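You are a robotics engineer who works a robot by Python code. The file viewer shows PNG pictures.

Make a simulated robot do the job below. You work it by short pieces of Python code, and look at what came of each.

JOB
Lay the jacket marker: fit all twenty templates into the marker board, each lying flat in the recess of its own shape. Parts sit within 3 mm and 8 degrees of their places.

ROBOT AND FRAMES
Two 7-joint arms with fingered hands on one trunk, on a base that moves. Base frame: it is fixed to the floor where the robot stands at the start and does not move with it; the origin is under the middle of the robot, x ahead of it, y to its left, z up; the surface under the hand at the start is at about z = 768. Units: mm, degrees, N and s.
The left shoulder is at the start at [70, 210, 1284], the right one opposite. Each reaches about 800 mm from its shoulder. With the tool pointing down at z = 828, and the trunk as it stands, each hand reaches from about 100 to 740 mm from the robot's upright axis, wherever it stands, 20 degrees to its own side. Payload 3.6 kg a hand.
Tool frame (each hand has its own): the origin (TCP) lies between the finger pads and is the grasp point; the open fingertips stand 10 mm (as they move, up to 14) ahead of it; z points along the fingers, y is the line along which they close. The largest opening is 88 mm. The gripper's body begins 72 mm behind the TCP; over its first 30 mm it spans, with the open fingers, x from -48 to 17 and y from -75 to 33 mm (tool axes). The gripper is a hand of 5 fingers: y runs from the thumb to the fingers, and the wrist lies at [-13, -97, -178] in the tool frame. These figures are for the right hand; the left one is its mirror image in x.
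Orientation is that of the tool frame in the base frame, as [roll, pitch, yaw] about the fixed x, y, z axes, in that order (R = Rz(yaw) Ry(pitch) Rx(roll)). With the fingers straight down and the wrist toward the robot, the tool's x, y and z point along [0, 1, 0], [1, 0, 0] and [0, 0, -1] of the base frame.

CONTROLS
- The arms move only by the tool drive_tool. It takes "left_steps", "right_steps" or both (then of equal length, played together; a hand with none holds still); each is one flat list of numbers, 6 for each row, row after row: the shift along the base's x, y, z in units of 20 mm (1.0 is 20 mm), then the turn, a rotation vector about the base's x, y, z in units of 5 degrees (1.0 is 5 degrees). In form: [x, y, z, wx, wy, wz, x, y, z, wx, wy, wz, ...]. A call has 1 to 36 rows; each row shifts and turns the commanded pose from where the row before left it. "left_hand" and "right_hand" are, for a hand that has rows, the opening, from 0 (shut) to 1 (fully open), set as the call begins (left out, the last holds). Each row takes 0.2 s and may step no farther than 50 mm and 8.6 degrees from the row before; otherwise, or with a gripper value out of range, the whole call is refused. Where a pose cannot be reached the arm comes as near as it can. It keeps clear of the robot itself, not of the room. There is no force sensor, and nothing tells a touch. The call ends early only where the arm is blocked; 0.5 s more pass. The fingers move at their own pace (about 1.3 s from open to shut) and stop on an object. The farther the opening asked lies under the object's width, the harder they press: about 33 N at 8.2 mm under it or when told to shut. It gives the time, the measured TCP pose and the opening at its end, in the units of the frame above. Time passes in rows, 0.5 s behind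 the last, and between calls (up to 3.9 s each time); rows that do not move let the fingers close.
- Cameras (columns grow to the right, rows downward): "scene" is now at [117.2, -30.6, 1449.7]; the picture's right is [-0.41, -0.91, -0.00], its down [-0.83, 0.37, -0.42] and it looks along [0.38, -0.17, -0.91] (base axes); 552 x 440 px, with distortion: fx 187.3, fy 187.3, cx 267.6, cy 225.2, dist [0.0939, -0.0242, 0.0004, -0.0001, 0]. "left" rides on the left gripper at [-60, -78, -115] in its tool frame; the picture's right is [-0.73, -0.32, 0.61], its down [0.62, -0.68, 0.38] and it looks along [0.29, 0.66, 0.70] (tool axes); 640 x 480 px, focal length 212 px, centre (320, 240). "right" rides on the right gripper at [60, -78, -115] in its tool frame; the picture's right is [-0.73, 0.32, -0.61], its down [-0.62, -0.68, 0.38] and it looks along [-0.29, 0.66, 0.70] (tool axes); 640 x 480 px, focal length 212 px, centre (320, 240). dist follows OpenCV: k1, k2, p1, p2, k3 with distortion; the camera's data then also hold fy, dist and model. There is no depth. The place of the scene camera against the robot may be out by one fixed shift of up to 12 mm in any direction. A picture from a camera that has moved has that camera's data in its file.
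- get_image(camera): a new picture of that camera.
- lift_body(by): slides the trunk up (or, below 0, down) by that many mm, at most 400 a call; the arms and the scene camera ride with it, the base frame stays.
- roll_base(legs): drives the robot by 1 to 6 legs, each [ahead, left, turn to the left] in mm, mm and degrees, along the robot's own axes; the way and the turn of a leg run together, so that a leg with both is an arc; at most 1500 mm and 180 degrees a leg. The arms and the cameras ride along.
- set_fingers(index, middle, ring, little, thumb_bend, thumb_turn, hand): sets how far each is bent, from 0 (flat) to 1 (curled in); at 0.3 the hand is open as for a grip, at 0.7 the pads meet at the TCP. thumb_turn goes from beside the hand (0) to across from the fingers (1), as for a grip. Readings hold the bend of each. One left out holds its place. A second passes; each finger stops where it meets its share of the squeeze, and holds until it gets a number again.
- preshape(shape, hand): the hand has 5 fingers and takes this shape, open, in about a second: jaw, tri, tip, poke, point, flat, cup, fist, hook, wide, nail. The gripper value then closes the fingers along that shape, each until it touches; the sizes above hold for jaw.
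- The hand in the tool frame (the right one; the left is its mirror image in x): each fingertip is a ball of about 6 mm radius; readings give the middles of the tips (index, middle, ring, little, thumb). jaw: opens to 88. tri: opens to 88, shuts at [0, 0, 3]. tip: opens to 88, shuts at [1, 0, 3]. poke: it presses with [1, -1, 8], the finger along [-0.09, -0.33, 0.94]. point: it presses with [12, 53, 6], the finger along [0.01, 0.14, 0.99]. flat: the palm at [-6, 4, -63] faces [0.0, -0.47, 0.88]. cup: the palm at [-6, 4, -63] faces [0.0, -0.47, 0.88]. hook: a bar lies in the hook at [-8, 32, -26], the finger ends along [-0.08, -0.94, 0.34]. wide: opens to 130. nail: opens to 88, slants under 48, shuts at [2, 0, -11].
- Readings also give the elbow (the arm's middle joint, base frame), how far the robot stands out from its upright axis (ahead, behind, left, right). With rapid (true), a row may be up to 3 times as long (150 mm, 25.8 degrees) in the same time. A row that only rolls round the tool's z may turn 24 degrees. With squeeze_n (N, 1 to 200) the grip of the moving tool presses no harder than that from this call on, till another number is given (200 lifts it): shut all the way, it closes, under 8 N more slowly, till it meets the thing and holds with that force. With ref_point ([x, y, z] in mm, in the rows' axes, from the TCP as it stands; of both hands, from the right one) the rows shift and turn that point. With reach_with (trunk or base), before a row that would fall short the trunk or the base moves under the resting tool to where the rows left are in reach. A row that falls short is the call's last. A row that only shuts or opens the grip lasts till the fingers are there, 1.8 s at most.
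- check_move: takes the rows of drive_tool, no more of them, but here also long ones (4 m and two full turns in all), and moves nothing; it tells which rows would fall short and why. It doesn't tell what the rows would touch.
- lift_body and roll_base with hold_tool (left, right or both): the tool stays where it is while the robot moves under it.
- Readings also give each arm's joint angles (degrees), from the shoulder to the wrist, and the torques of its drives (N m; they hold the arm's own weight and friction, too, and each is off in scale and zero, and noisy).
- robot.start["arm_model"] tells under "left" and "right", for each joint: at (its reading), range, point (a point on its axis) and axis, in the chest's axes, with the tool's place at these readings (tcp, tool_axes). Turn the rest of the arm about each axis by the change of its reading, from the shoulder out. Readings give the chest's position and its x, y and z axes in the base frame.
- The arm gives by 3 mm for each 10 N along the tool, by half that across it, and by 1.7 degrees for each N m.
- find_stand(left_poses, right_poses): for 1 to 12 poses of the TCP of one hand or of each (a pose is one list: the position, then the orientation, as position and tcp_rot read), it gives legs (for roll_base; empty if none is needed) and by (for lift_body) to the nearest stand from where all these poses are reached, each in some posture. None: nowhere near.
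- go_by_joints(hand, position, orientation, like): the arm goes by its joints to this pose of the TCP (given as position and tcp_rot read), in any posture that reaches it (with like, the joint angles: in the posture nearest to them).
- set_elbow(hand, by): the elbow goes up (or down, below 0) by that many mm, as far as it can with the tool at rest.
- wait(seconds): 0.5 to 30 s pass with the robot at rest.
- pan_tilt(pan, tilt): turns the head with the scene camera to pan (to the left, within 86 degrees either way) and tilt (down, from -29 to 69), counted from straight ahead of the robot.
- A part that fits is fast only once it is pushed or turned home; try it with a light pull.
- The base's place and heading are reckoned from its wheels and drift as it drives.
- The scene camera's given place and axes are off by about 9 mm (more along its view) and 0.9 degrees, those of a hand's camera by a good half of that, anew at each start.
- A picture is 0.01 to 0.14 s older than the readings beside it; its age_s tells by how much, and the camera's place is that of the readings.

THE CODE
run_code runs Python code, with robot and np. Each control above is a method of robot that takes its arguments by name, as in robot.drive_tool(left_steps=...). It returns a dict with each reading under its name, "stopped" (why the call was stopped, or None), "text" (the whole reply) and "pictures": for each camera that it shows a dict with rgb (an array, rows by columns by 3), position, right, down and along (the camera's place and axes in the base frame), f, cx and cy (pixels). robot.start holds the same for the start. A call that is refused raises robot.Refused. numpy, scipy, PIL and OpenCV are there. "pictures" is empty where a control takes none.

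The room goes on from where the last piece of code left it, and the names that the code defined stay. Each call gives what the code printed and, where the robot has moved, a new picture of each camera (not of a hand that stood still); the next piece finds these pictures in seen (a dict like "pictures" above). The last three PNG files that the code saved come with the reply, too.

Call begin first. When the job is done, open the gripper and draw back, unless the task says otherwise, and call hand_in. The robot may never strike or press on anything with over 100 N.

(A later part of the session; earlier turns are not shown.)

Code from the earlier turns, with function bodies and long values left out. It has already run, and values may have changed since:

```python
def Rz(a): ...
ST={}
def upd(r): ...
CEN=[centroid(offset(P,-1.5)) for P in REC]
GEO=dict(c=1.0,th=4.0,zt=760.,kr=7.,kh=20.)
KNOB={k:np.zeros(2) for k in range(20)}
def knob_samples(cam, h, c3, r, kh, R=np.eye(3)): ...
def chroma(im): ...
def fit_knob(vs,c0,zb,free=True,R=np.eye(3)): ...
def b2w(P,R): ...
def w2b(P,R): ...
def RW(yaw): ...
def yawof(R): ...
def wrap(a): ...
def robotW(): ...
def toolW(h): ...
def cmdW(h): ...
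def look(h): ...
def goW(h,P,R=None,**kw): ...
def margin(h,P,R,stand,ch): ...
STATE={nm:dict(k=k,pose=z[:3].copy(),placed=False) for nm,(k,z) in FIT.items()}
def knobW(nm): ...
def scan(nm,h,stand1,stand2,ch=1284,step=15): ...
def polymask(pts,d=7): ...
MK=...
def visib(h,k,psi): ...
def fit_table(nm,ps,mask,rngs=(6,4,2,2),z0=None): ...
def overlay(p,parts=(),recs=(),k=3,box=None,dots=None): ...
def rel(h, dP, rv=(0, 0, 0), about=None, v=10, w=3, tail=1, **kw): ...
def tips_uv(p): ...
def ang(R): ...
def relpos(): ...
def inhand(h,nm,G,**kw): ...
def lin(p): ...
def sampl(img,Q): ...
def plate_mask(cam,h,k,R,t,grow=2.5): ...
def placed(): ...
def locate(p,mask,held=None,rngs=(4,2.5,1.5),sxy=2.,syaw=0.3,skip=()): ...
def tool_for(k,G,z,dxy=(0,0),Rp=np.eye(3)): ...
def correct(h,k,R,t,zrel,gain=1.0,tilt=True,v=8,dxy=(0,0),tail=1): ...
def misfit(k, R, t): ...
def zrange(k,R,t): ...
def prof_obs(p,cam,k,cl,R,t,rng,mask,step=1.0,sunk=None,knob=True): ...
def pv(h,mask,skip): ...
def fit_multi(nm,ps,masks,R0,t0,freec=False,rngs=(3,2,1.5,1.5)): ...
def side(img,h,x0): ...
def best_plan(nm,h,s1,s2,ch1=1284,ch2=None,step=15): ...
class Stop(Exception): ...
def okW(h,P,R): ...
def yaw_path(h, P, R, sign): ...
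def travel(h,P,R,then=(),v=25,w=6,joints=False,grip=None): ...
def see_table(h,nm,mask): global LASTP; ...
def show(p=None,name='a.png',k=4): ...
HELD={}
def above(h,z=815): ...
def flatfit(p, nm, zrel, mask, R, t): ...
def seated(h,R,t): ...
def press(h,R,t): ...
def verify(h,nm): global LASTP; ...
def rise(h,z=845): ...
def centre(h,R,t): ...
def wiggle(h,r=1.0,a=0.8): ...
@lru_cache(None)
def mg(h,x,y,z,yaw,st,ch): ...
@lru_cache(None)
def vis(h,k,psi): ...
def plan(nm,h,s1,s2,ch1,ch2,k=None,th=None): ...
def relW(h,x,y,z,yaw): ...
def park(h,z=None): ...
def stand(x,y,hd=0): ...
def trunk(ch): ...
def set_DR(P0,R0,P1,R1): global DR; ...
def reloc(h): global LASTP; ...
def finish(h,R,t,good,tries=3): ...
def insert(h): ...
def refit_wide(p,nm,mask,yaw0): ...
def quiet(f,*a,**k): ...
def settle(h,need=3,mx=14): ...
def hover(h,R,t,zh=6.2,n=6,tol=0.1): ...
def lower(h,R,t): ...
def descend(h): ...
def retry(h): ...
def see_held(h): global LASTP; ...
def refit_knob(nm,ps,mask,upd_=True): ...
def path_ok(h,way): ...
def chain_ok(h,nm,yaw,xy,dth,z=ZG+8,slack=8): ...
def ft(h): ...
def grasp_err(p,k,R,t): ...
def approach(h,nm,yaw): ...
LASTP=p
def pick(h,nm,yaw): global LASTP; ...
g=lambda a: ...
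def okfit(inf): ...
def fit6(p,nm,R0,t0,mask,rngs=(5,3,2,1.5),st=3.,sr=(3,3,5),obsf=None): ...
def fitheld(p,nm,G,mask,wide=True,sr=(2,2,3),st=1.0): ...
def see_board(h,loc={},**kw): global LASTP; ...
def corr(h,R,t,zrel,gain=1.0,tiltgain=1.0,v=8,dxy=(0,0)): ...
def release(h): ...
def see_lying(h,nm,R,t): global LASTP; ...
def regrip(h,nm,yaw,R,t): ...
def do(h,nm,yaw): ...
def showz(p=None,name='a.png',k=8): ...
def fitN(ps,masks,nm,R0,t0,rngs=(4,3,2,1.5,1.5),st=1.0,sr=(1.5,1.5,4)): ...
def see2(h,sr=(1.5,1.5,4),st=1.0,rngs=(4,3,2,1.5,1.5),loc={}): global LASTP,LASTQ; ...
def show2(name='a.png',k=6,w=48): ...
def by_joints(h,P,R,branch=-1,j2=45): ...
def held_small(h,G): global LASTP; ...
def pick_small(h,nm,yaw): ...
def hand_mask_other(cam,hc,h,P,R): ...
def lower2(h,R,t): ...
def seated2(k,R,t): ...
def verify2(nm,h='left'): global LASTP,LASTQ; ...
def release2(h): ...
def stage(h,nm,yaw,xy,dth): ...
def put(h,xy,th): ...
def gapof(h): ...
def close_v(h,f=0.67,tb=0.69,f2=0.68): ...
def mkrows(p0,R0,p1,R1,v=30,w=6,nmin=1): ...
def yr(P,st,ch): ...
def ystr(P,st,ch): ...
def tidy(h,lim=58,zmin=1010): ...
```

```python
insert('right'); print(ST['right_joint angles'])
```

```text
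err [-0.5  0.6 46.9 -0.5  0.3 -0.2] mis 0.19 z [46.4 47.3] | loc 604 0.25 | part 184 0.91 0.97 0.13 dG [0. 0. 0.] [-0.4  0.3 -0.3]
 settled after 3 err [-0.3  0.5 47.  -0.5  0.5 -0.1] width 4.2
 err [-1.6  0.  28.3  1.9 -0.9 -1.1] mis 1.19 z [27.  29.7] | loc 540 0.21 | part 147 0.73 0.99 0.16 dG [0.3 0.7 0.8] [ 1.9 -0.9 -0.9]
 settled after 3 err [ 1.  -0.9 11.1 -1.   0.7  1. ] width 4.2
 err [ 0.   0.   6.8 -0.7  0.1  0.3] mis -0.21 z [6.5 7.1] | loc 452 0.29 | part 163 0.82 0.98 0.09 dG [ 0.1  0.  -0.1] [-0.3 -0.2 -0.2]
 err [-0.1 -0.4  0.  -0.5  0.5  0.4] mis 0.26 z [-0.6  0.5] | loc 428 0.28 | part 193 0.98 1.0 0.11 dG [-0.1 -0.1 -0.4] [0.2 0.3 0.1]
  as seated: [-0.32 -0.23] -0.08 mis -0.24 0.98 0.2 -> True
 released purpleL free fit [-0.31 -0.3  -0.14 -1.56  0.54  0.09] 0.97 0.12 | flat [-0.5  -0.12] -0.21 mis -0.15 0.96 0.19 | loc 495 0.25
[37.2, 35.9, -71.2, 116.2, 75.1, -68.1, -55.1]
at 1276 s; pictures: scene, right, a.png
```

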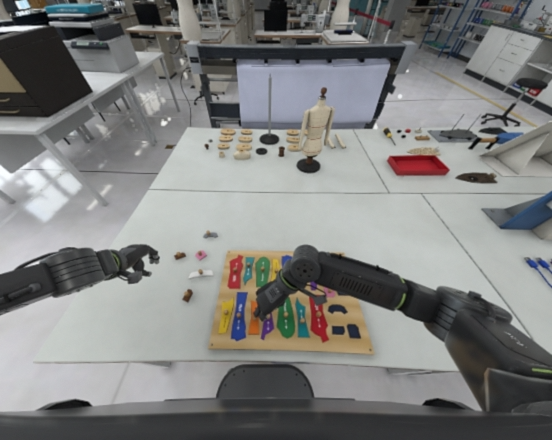

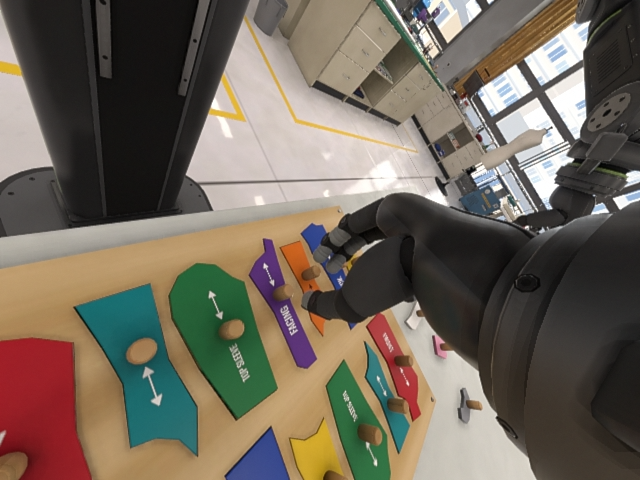

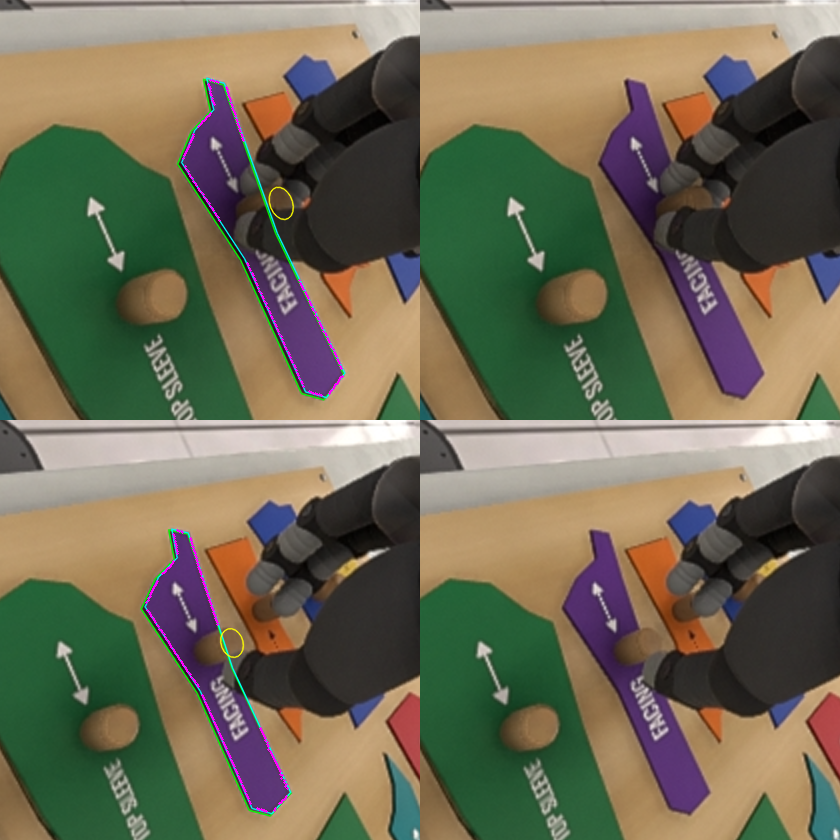

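```python
travel('right',[400,-560,900],RW(25),v=30,w=8); tidy('right')
for st2 in[(-10,-350,0),(-10,-300,0),(-25,-380,0)]:
    print(st2)
    for nm in['white','brown1','grey','brown2','pinkF']:
        print(' ',nm,round(STATE[nm]['pose'][2]),best_plan(nm,'left',st2,st2,1230)[:5])
```

```text
posture [-17.4, 57.8, 7.3, 119.5, 59.0, -58.0, -2.6] 1069
(-10, -350, 0)
  white 8 [(np.float64(48.7), -45, -37, 51, 32, 0.79), (np.float64(48.5), -30, -22, 46, 25, 0.79), (np.float64(48.2), -60, -52, 52, 35, 0.77), (np.float64(47.3), -75, -67, 44, 34, 0.74), (np.float64(46.8), -90, -82, 32, 32, 0.73)]
  brown1 27 [(np.float64(43.5), -75, -48, 25, 34, 0.62), (np.float64(42.6), -60, -33, 37, 33, 0.59), (np.float64(40.9), -45, -18, 46, 27, 0.53), (np.float64(34.4), -30, -3, 53, 19, 0.53), (np.float64(26.0), -90, -63, 7, 33, 0.62)]
  grey 5 [(np.float64(34.3), -30, -25, 25, 13, 0.71), (np.float64(29.4), -45, -40, 8, 21, 0.71), (np.float64(27.9), -15, -10, 34, 6, 0.71), (np.float64(23.0), 0, 5, 40, 3, 0.67)]
  brown2 78 [(np.float64(42.6), -75, 3, 30, 31, 0.59), (np.float64(41.8), -90, -12, 34, 34, 0.56), (np.float64(40.9), -105, -27, 39, 37, 0.53), (np.float64(40.1), -60, 18, 27, 23, 0.56), (np.float64(40.0), -120, -42, 44, 37, 0.5)]
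  pinkF 46 [(np.float64(43.9), -75, -29, 54, 31, 0.63), (np.float64(43.2), -90, -44, 46, 34, 0.61), (np.float64(43.2), -105, -59, 37, 33, 0.61), (np.float64(43.2), -120, -74, 25, 30, 0.61), (np.float64(40.8), -60, -14, 59, 23, 0.61)]
(-10, -300, 0)
  white 8 [(np.float64(48.2), -60, -52, 51, 25, 0.77), (np.float64(47.7), -45, -37, 45, 24, 0.79), (np.float64(47.1), -75, -67, 49, 25, 0.74), (np.float64(44.5), -90, -82, 37, 23, 0.73), (np.float64(43.9), -30, -22, 40, 20, 0.79)]
  brown1 27 [(np.float64(43.5), -75, -48, 40, 25, 0.62), (np.float64(42.2), -60, -33, 49, 25, 0.59), (np.float64(42.2), -90, -63, 29, 24, 0.62), (np.float64(38.3), -45, -18, 56, 22, 0.53), (np.float64(31.9), -30, -3, 58, 16, 0.53)]
  grey 5 [(np.float64(42.6), -45, -40, 23, 21, 0.71), (np.float64(34.7), -30, -25, 34, 13, 0.71), (np.float64(27.1), -15, -10, 42, 6, 0.71), (np.float64(24.1), -60, -55, 3, 29, 0.69)]
  brown2 78 [(np.float64(42.6), -75, 3, 25, 31, 0.59), (np.float64(41.8), -90, -12, 28, 33, 0.56), (np.float64(40.9), -105, -27, 32, 32, 0.53), (np.float64(40.0), -120, -42, 37, 30, 0.5), (np.float64(39.3), -60, 18, 23, 23, 0.56)]
  pinkF 46 [(np.float64(43.9), -75, -29, 57, 25, 0.63), (np.float64(43.2), -90, -44, 51, 26, 0.61), (np.float64(42.7), -105, -59, 45, 25, 0.61), (np.float64(39.8), -120, -74, 33, 22, 0.61), (np.float64(38.8), -60, -14, 54, 21, 0.61)]
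(-25, -380, 0)
  white 8 [(np.float64(48.7), -30, -22, 53, 28, 0.79), (np.float64(48.7), -45, -37, 54, 36, 0.79), (np.float64(48.2), -60, -52, 48, 39, 0.77), (np.float64(47.3), -75, -67, 38, 38, 0.74), (np.float64(46.8), -90, -82, 28, 36, 0.73)]
  brown1 27 [(np.float64(40.9), -45, -18, 34, 31, 0.53), (np.float64(39.5), -60, -33, 22, 37, 0.59), (np.float64(37.1), -30, -3, 43, 21, 0.53), (np.float64(26.8), -15, 12, 49, 14, 0.44), (np.float64(20.6), 0, 27, 48, 9, 0.38)]
  grey 5 [(np.float64(30.1), -15, -10, 21, 9, 0.71), (np.float64(26.4), 0, 5, 29, 6, 0.67), (np.float64(25.1), -30, -25, 4, 14, 0.71)]
  brown2 78 [(np.float64(42.6), -75, 3, 36, 29, 0.59), (np.float64(41.8), -60, 18, 33, 25, 0.56), (np.float64(41.8), -90, -12, 40, 33, 0.56), (np.float64(40.9), -105, -27, 45, 37, 0.53), (np.float64(40.0), -120, -42, 51, 37, 0.5)]
  pinkF 46 [(np.float64(43.9), -75, -29, 45, 34, 0.63), (np.float64(43.2), -60, -14, 52, 25, 0.61), (np.float64(43.2), -90, -44, 35, 37, 0.61), (np.float64(40.5), -105, -59, 22, 37, 0.61), (np.float64(33.3), -45, 1, 56, 15, 0.61)]
at 1284 s; pictures: scene, right
```

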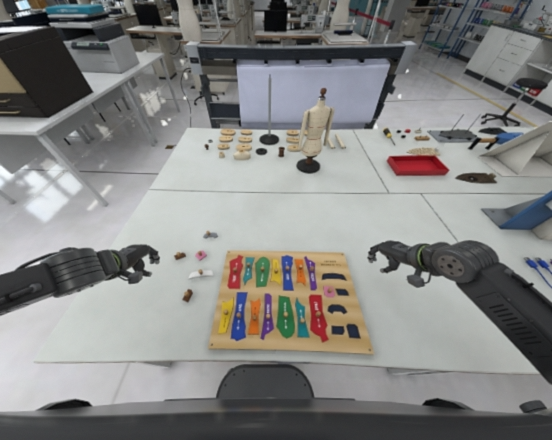

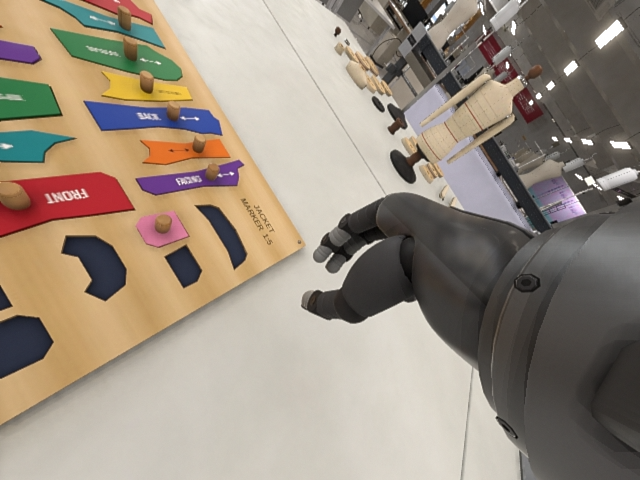

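```python
stand(-10,-305,0)
travel('left',[430,-120,890],RW(-60),v=30,w=8); reloc('left'); tidy('left')
travel('right',[440,-640,850],RW(25),v=25,w=8)
S=STATE['white']; print(chain_ok('left','white',-35,CEN[14]+KNOB[14],-wrap(S['pose'][2])))
pick('left','white',-35); show(); print(ang(LASTP['fit'][1]))
```

```text
stand [  -8.8 -307.4    1.9]
reloc 1213 0.98 0.19
drift fix [-0.3  1.7 -0.2] -0.03 DR [-1.12  1.82 -0.38]
posture [30.3, 55.9, -47.4, 113.4, 71.0, -56.2, -20.7] 1079
(True, 'every row is in reach')
 table white [412.1  17.1 759.8] 7.6 163 1.0 0.11
Traceback (most recent call last):
  File "code70", line 5, in pick
    S=STATE[nm];k=S['k']; G=approach(h,nm,yaw); HELD[h]=(nm,G)
                            ~~~~~~~~^^^^^^^^^^
  File "code65", line 17, in approach
    p,R,t,inf=quiet(see_table,h,nm,mk); d=grasp_err(p,k,R,t)
              ~~~~~^^^^^^^^^^^^^^^^^^^
  File "code55", line 4, in quiet
    with contextlib.redirect_stdout(io.StringIO()): return f(*a,**k)
                                                           ~^^^^^^^^
  File "code43", line 43, in see_table
    if inf['fr']<0.6 or inf['n']<25: raise Stop('poor table fit')
                                     ^^^^^^^^^^^^^^^^^^^^^^^^^^^^
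Stop: poor table fit
at 1296 s; pictures: scene, right, left
```

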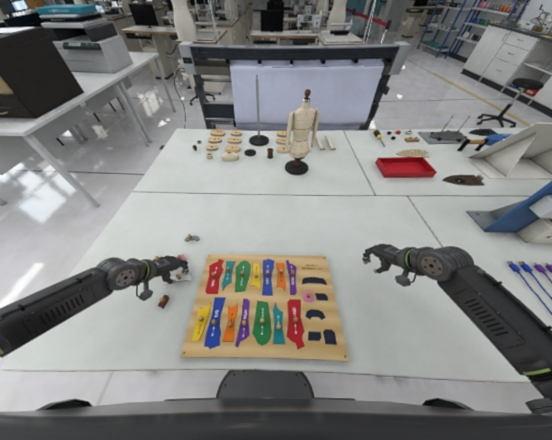

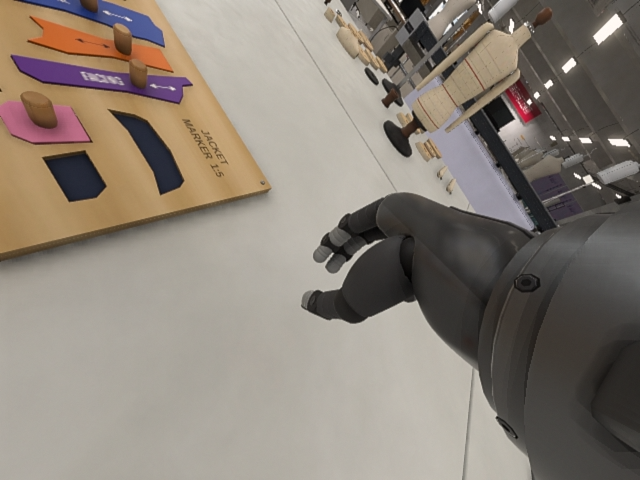

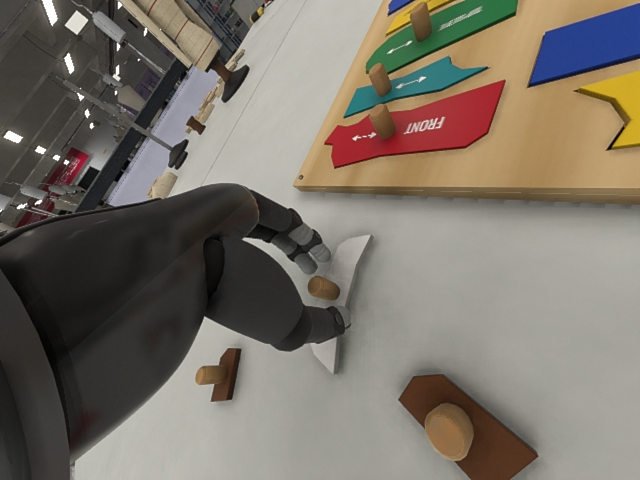

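```python
print(LASTP['fit'][2],ang(LASTP['fit'][1]),{k:v for k,v in LASTP['fit'][3].items() if k!='q'},toolW('left')[0],STATE['white']['pose']); show()
```

```text
[413.30075716  15.18189226 759.80329096] [0.00308444 0.00200413 4.43343883] {'fr': 0.52, 'inl': 0.59, 'e': 0.84, 'n': 80, 'sd': array([0.17, 0.14, 0.23, 0.05, 0.05, 0.13])} [414.0176478   14.20907752 778.1       ] [412.67280363  15.41583879   4.65527115]
at 1296 s; pictures: a.png
```

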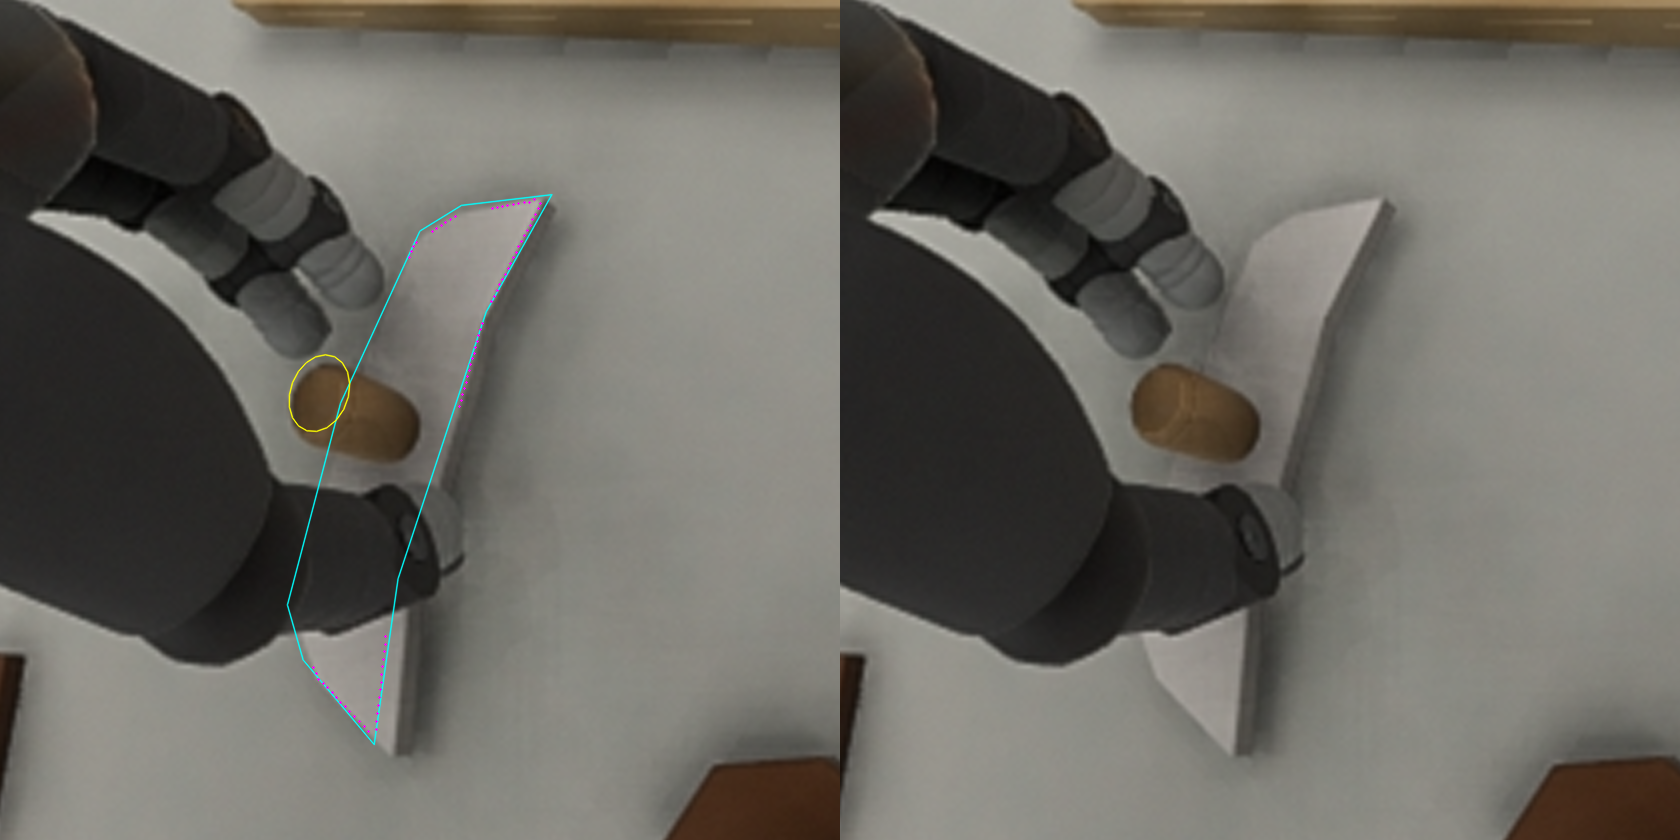

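```python
def multi_fit(p,nm,R0,t0,mask,st,sr,dxy=1.5,dth=2.5,rngs=(3,2,1.5,1.5)):
    best=None
    for dx,dy,da in[(0,0,0),(dxy,0,0),(-dxy,0,0),(0,dxy,0),(0,-dxy,0),(0,0,dth),(0,0,-dth)]:
        R,t,inf=fit6(p,nm,Rz(np.radians(da))@R0,t0+[dx,dy,0],mask,rngs=rngs,st=st,sr=sr)
        sc=inf['inl']*inf['n']*inf['fr']/(0.2+inf['e'])
        if best is None or sc>best[0]: best=(sc,R,t,inf)
    return best[1:]
def see_tab2(h,nm):
    global LASTP
    S=STATE[nm]; p=look(h); R,t,inf=multi_fit(p,nm,Rz(np.radians(S['pose'][2])),np.r_[S['pose'][:2],GEO['zt']],MK[h,'open'],np.array([4,4,0.25]),(0.05,0.05,4))
    p['fit']=(S['k'],R,t,inf); LASTP=p; print(' table',t.round(1),ang(R).round(1),inf['n'],inf['fr'],inf['e'],'grasp err',grasp_err(p,S['k'],R,t).round(1)); return p,R,t,inf
STATE['white']['pose']=np.array([412.1,17.1,7.6])
p,R,t,inf=see_tab2('left','white'); show()
```

```text
table [412.1  16.3 759.3] [0.  0.  7.6] 92 1.0 0.15 grasp err [-0.7  0.8  0.5]
at 1296 s; pictures: a.png
```

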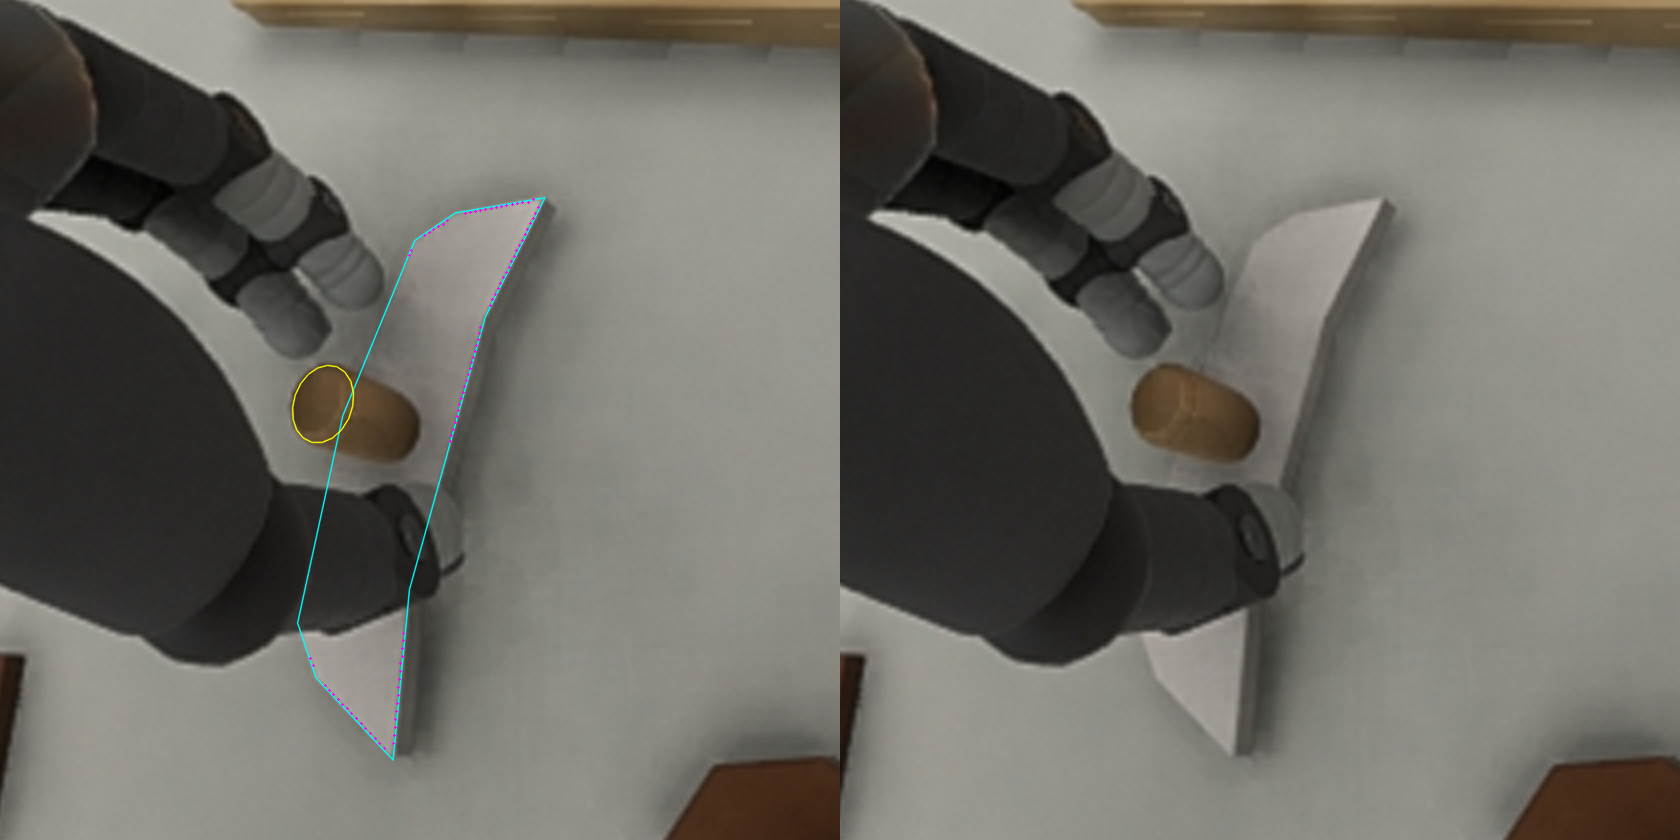

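```python
h='left'; nm='white'
rel(h,np.array([-0.7,0.8,0.3])*0.8,v=5); p,R,t,inf=see_tab2(h,nm); STATE[nm]['pose']=np.r_[t[:2],ang(R)[2]]
Pm,Rm=p['tool0']; G=(Rm.T@R,Rm.T@(t-Pm)); HELD[h]=(nm,G)
close_v(h); upd(robot.wait(seconds=1.5)); rel(h,[0,0,9],v=3,tail=3)
def held2(h,dth=5):
    global LASTP
    nm,G=HELD[h]; p=look(h); Pm,Rm=p['tool0']; R,t,inf=multi_fit(p,nm,Rm@G[0],Pm+Rm@G[1],MK[h,'shut'],np.array([2,2,0.6]),(2,2,6),dth=dth,rngs=(4,3,2,1.5,1.5))
    p['fit']=(STATE[nm]['k'],R,t,inf); LASTP=p; G2=(Rm.T@R,Rm.T@(t-Pm)); print(' held',ang(R).round(1),G[1].round(1),G2[1].round(1),inf['n'],inf['fr'],inf['e']); return G2,inf
G2,inf=held2(h); show()
```

```text
table [411.8  16.9 760.7] [0.  0.  7.7] 94 1.0 0.12 grasp err [-0.4  0.  -1.1]
 fingers [[-4.1, 7.7, 2.4], [9.3, 10.2, 4.3], [2.1, -10.6, 3.5]] [0.68, 0.66, 0.95, 0.96, 0.7, 1.0] gap 18.1 -> 19.5
 held [2.8 0.7 6.5] [ 0.3 -2.  20.4] [ 1.7 -0.9 20.1] 125 1.0 0.11
at 1303 s; pictures: scene, left, a.png
```

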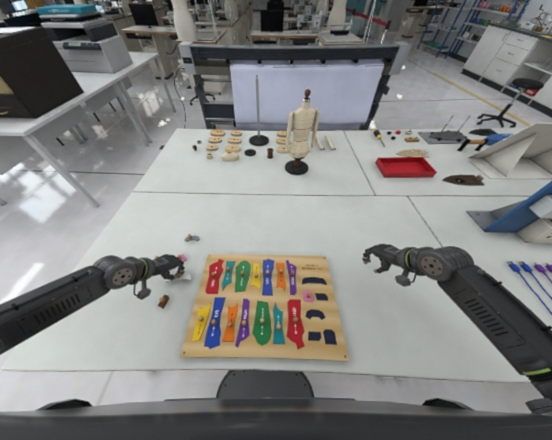

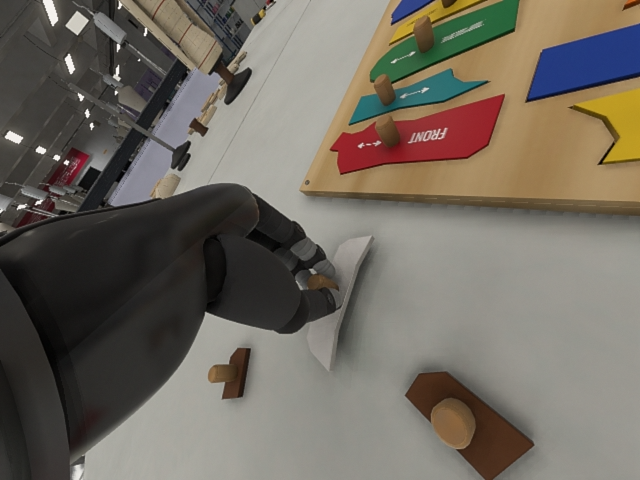

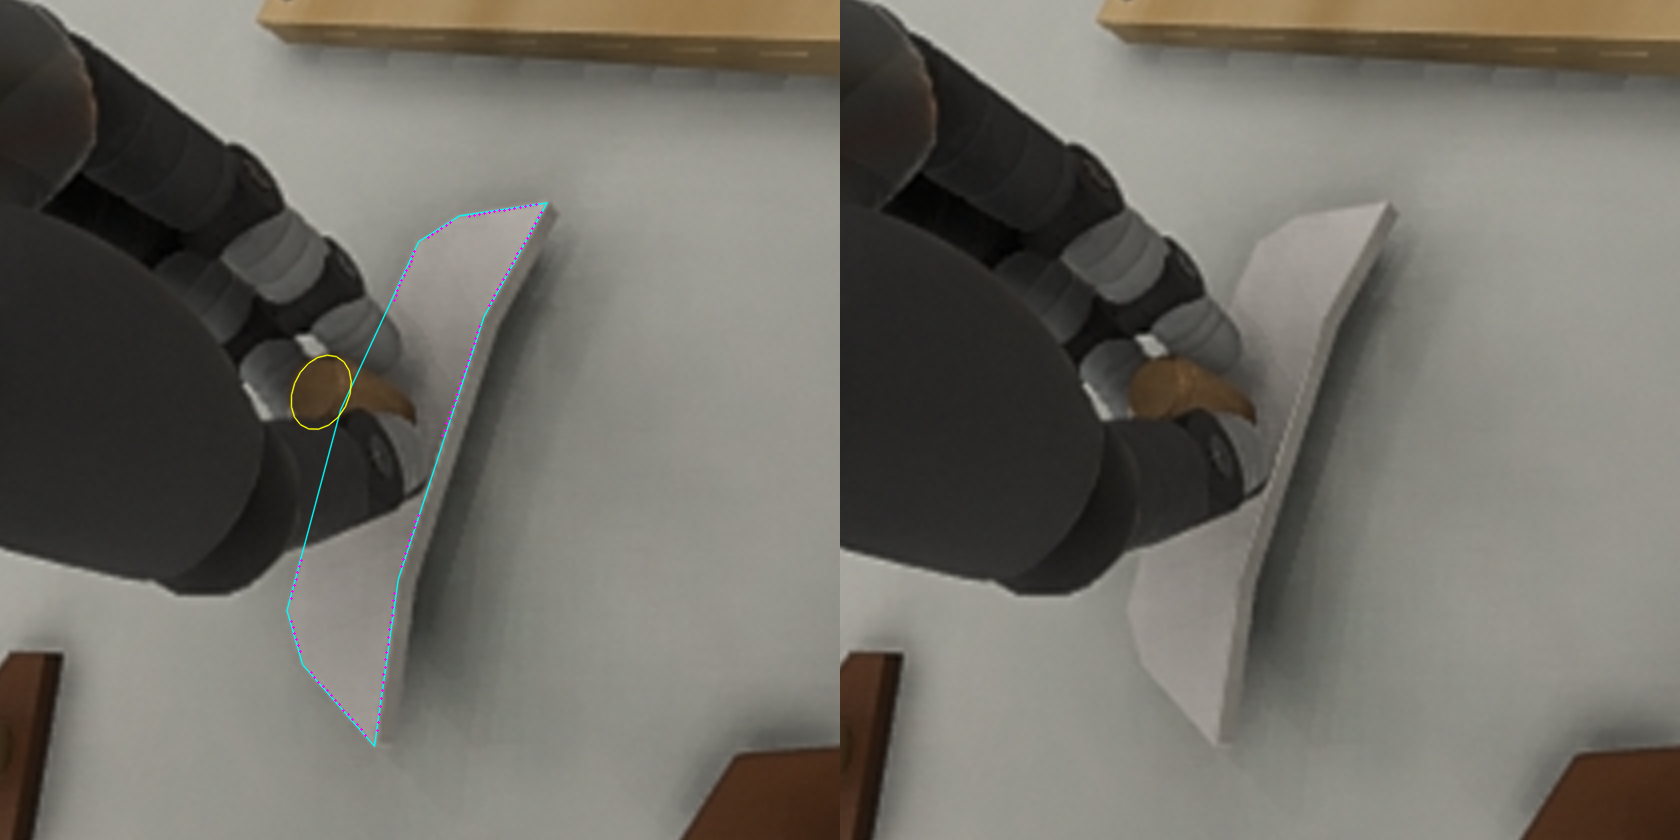

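```python
HELD[h]=(nm,G2); rel(h,[0,0,48],v=15,tail=1)
Pt,Rt=tool_for(14,HELD[h][1],815); travel(h,Pt,Rt,then=[(Pt-[0,0,50],Rt)],v=20,w=5)
R,t,err=see2(h,loc=dict(rngs=(8,5,3,2,1.5),sxy=4,syaw=0.5),rngs=(4,3,2,1.5)); show2(w=60,k=5)
```

```text
err [ 0.5 -0.8 45.  -0.7  0.7 -0.7] mis 0.19 z [44.5 45.8] | loc 355 0.2 218 0.14 | part [125, 101] 0.8 0.95 0.25 [0.1  0.07 0.12 0.17 0.24 0.14] G [ 2.1 -0.5 20.4]
at 1311 s; pictures: scene, left, a.png
```

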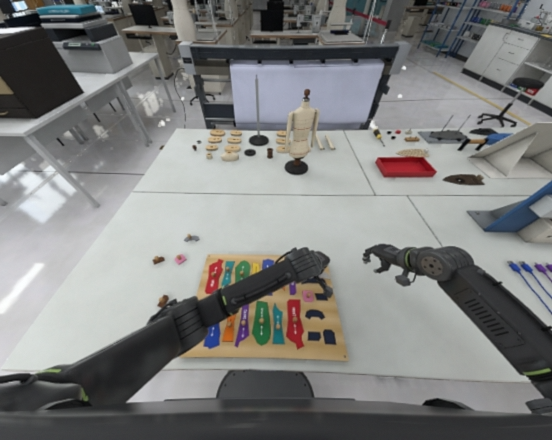

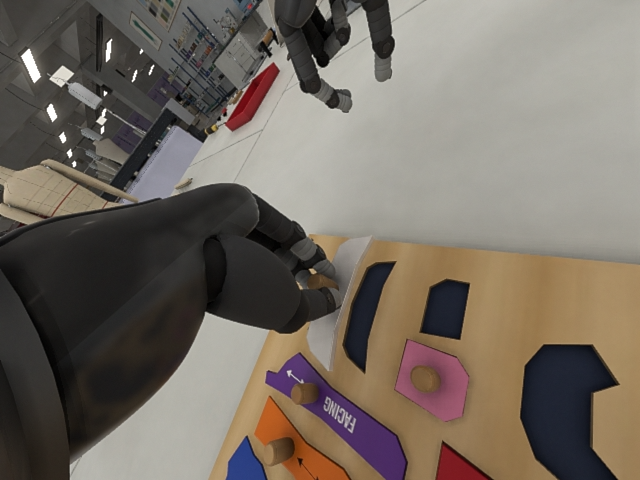

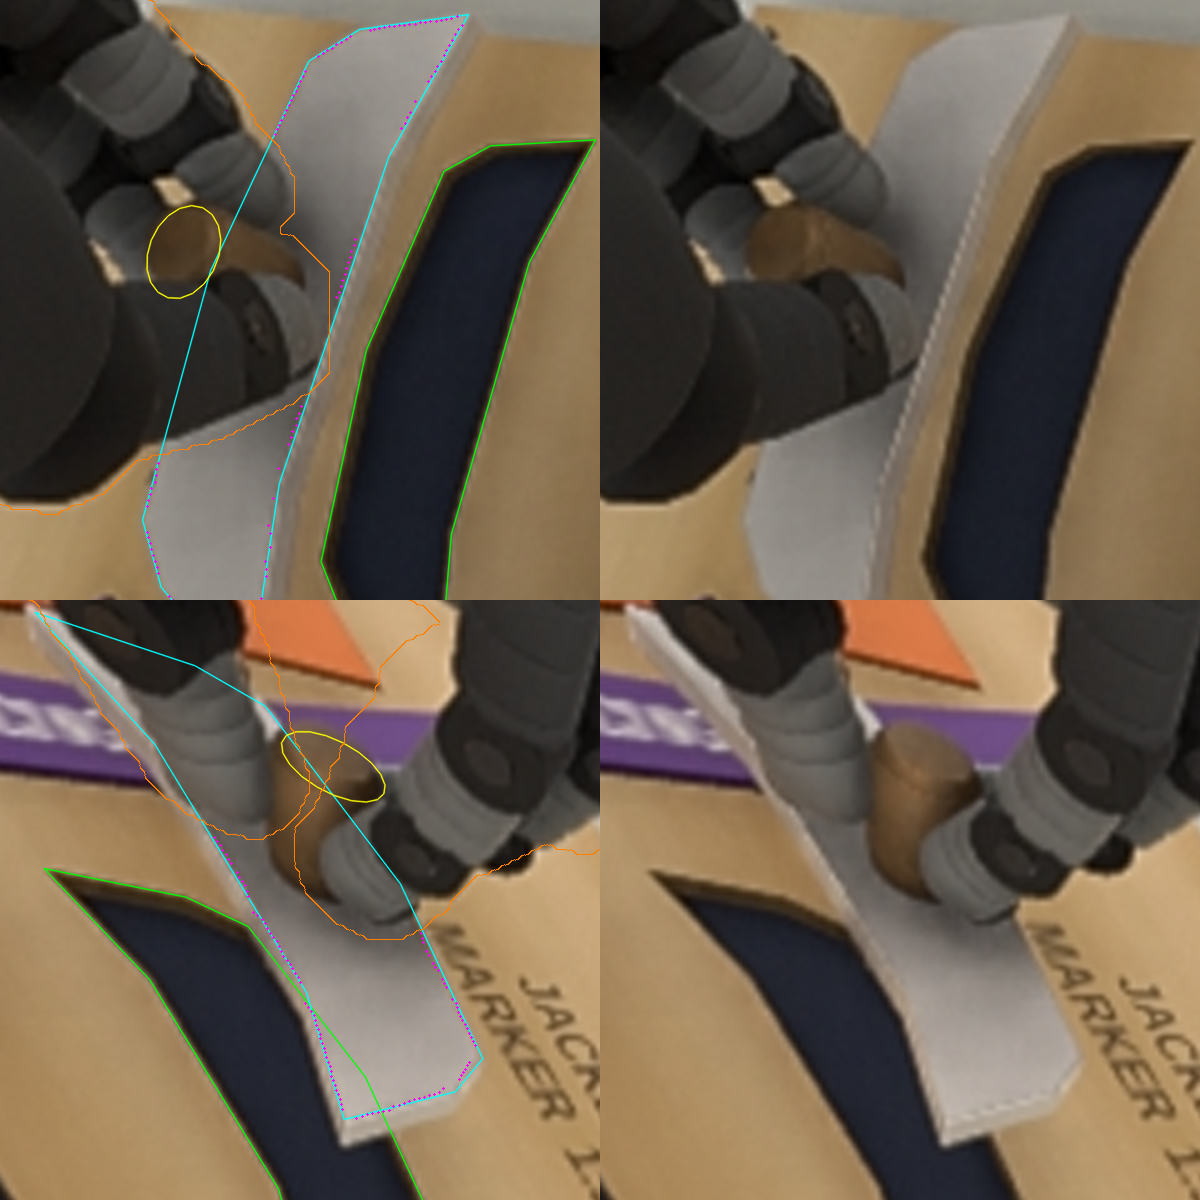

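```python
R,t,good=lower2(h,R,t); print(good); show2(w=72,k=5)
```

```text
err [-0.3 -1.8 28.4 -0.1 -0.4  0.3] mis 1.14 z [28.2 28.6] | loc 302 0.16 175 0.14 | part [156, 106] 0.98 0.99 0.1 [0.07 0.06 0.1  0.14 0.22 0.11] G [ 1.8 -0.6 20.2]
 err [-0.2  0.4 12.4  0.6  0.3 -0.1] mis -0.17 z [12.  12.9] | loc 265 0.18 122 0.19 | part [159, 101] 0.99 0.99 0.09 [0.07 0.06 0.1  0.15 0.22 0.12] G [ 1.8 -0.6 20.1]
 err [-0.3  0.1  6.   0.5  0.4 -0.2] mis -0.13 z [5.6 6.5] | loc 244 0.2 121 0.21 | part [159, 98] 1.0 1.0 0.12 [0.07 0.06 0.1  0.15 0.22 0.12] G [ 1.8 -0.6 20.2]
 err [-0.2  0.  -0.2  0.   0.2 -0.1] mis -0.34 z [-0.3 -0.1] | loc 231 0.2 119 0.2 | part [156, 98] 0.99 1.0 0.09 [0.07 0.06 0.1  0.15 0.22 0.11] G [ 1.6 -0.6 19.9]
True
at 1316 s; pictures: scene, left, a.png
```

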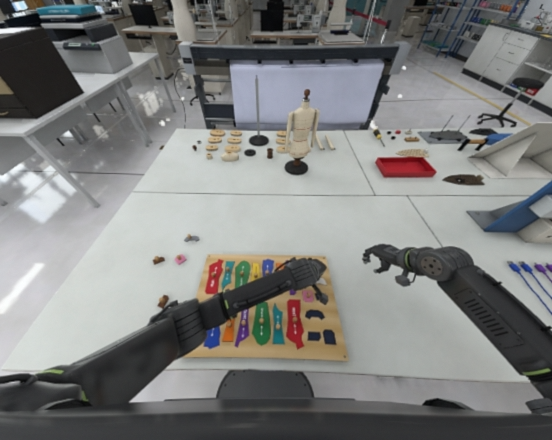

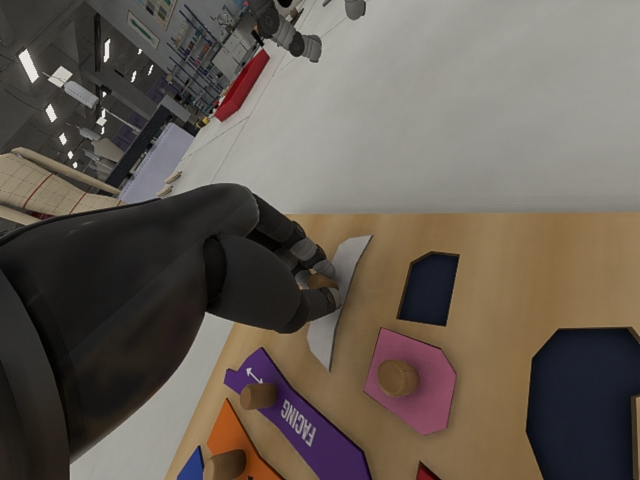

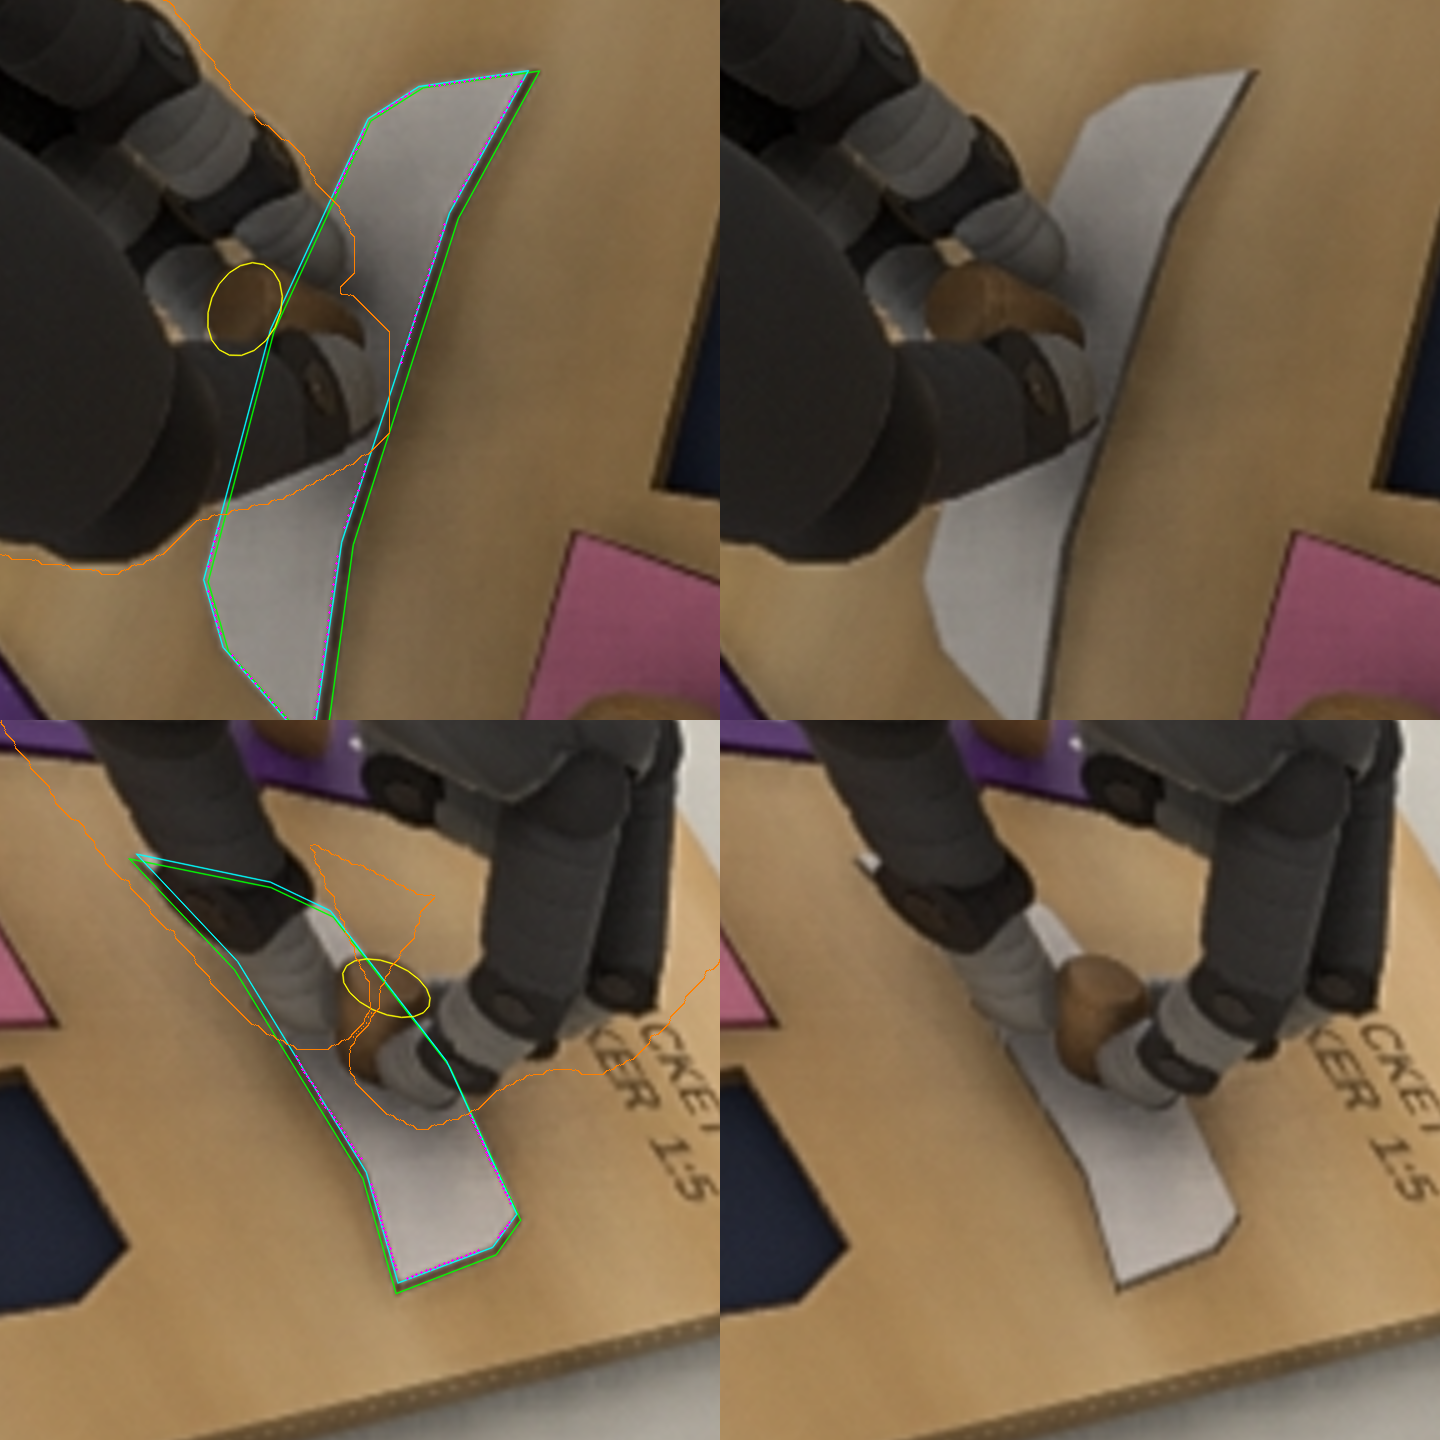

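```python
release2(h); show2(w=72,k=4); rise(h)
travel('right',[400,-640,850],RW(25),v=25,w=8)
def small_pick(nm,yaw,h='left'):
    S=STATE[nm];k=S['k']; good,m=chain_ok(h,nm,yaw,CEN[k]+KNOB[k],-wrap(S['pose'][2]))
    if not good: raise Stop('chain: '+m)
    pick_small(h,nm,yaw); print(ST[h+'_joint angles'])
def small_above(h='left'):
    k=STATE[HELD[h][0]]['k']
    Pt,Rt=tool_for(k,HELD[h][1],815); travel(h,Pt,Rt,then=[(Pt-[0,0,50],Rt)],v=20,w=5)
    return see2(h,loc=dict(rngs=(8,5,3,2,1.5),sxy=4,syaw=0.5),rngs=(6,4,3,2,1.5))
small_pick('brown1',-42); showz(name='b.png',k=6)
```

```text
released white [-0.22  0.52 -0.04  0.23  0.34 -0.06] mis -0.14 [175, 182] 1.0 0.1 | loc 291 0.2 200 0.2
 table brown1 [485.  119.4 760.4] 27.4 77 1.0 0.12
 grasp err [ 0.2  0.1 -0.8] 1.0 0.06
 fingers [[-3.1, 11.2, 4.9], [9.3, 10.3, 4.8], [2.4, -11.1, 2.0]] [0.65, 0.66, 0.95, 0.96, 0.66, 1.0] gap 17.9 -> 21.9
 held [-0.1 -0.2 28.3] G [ 1.9  0.6 20.1] [ 2.7  1.8 20.1] 55 0.91 0.12 [[-4.5, 6.0, 3.0], [9.8, 8.3, 2.7], [1.3, -11.2, 4.7]]
[30.0, 64.2, -44.9, 75.9, 101.5, -47.8, -54.9]
at 1339 s; pictures: scene, right, left, a.png, b.png
```

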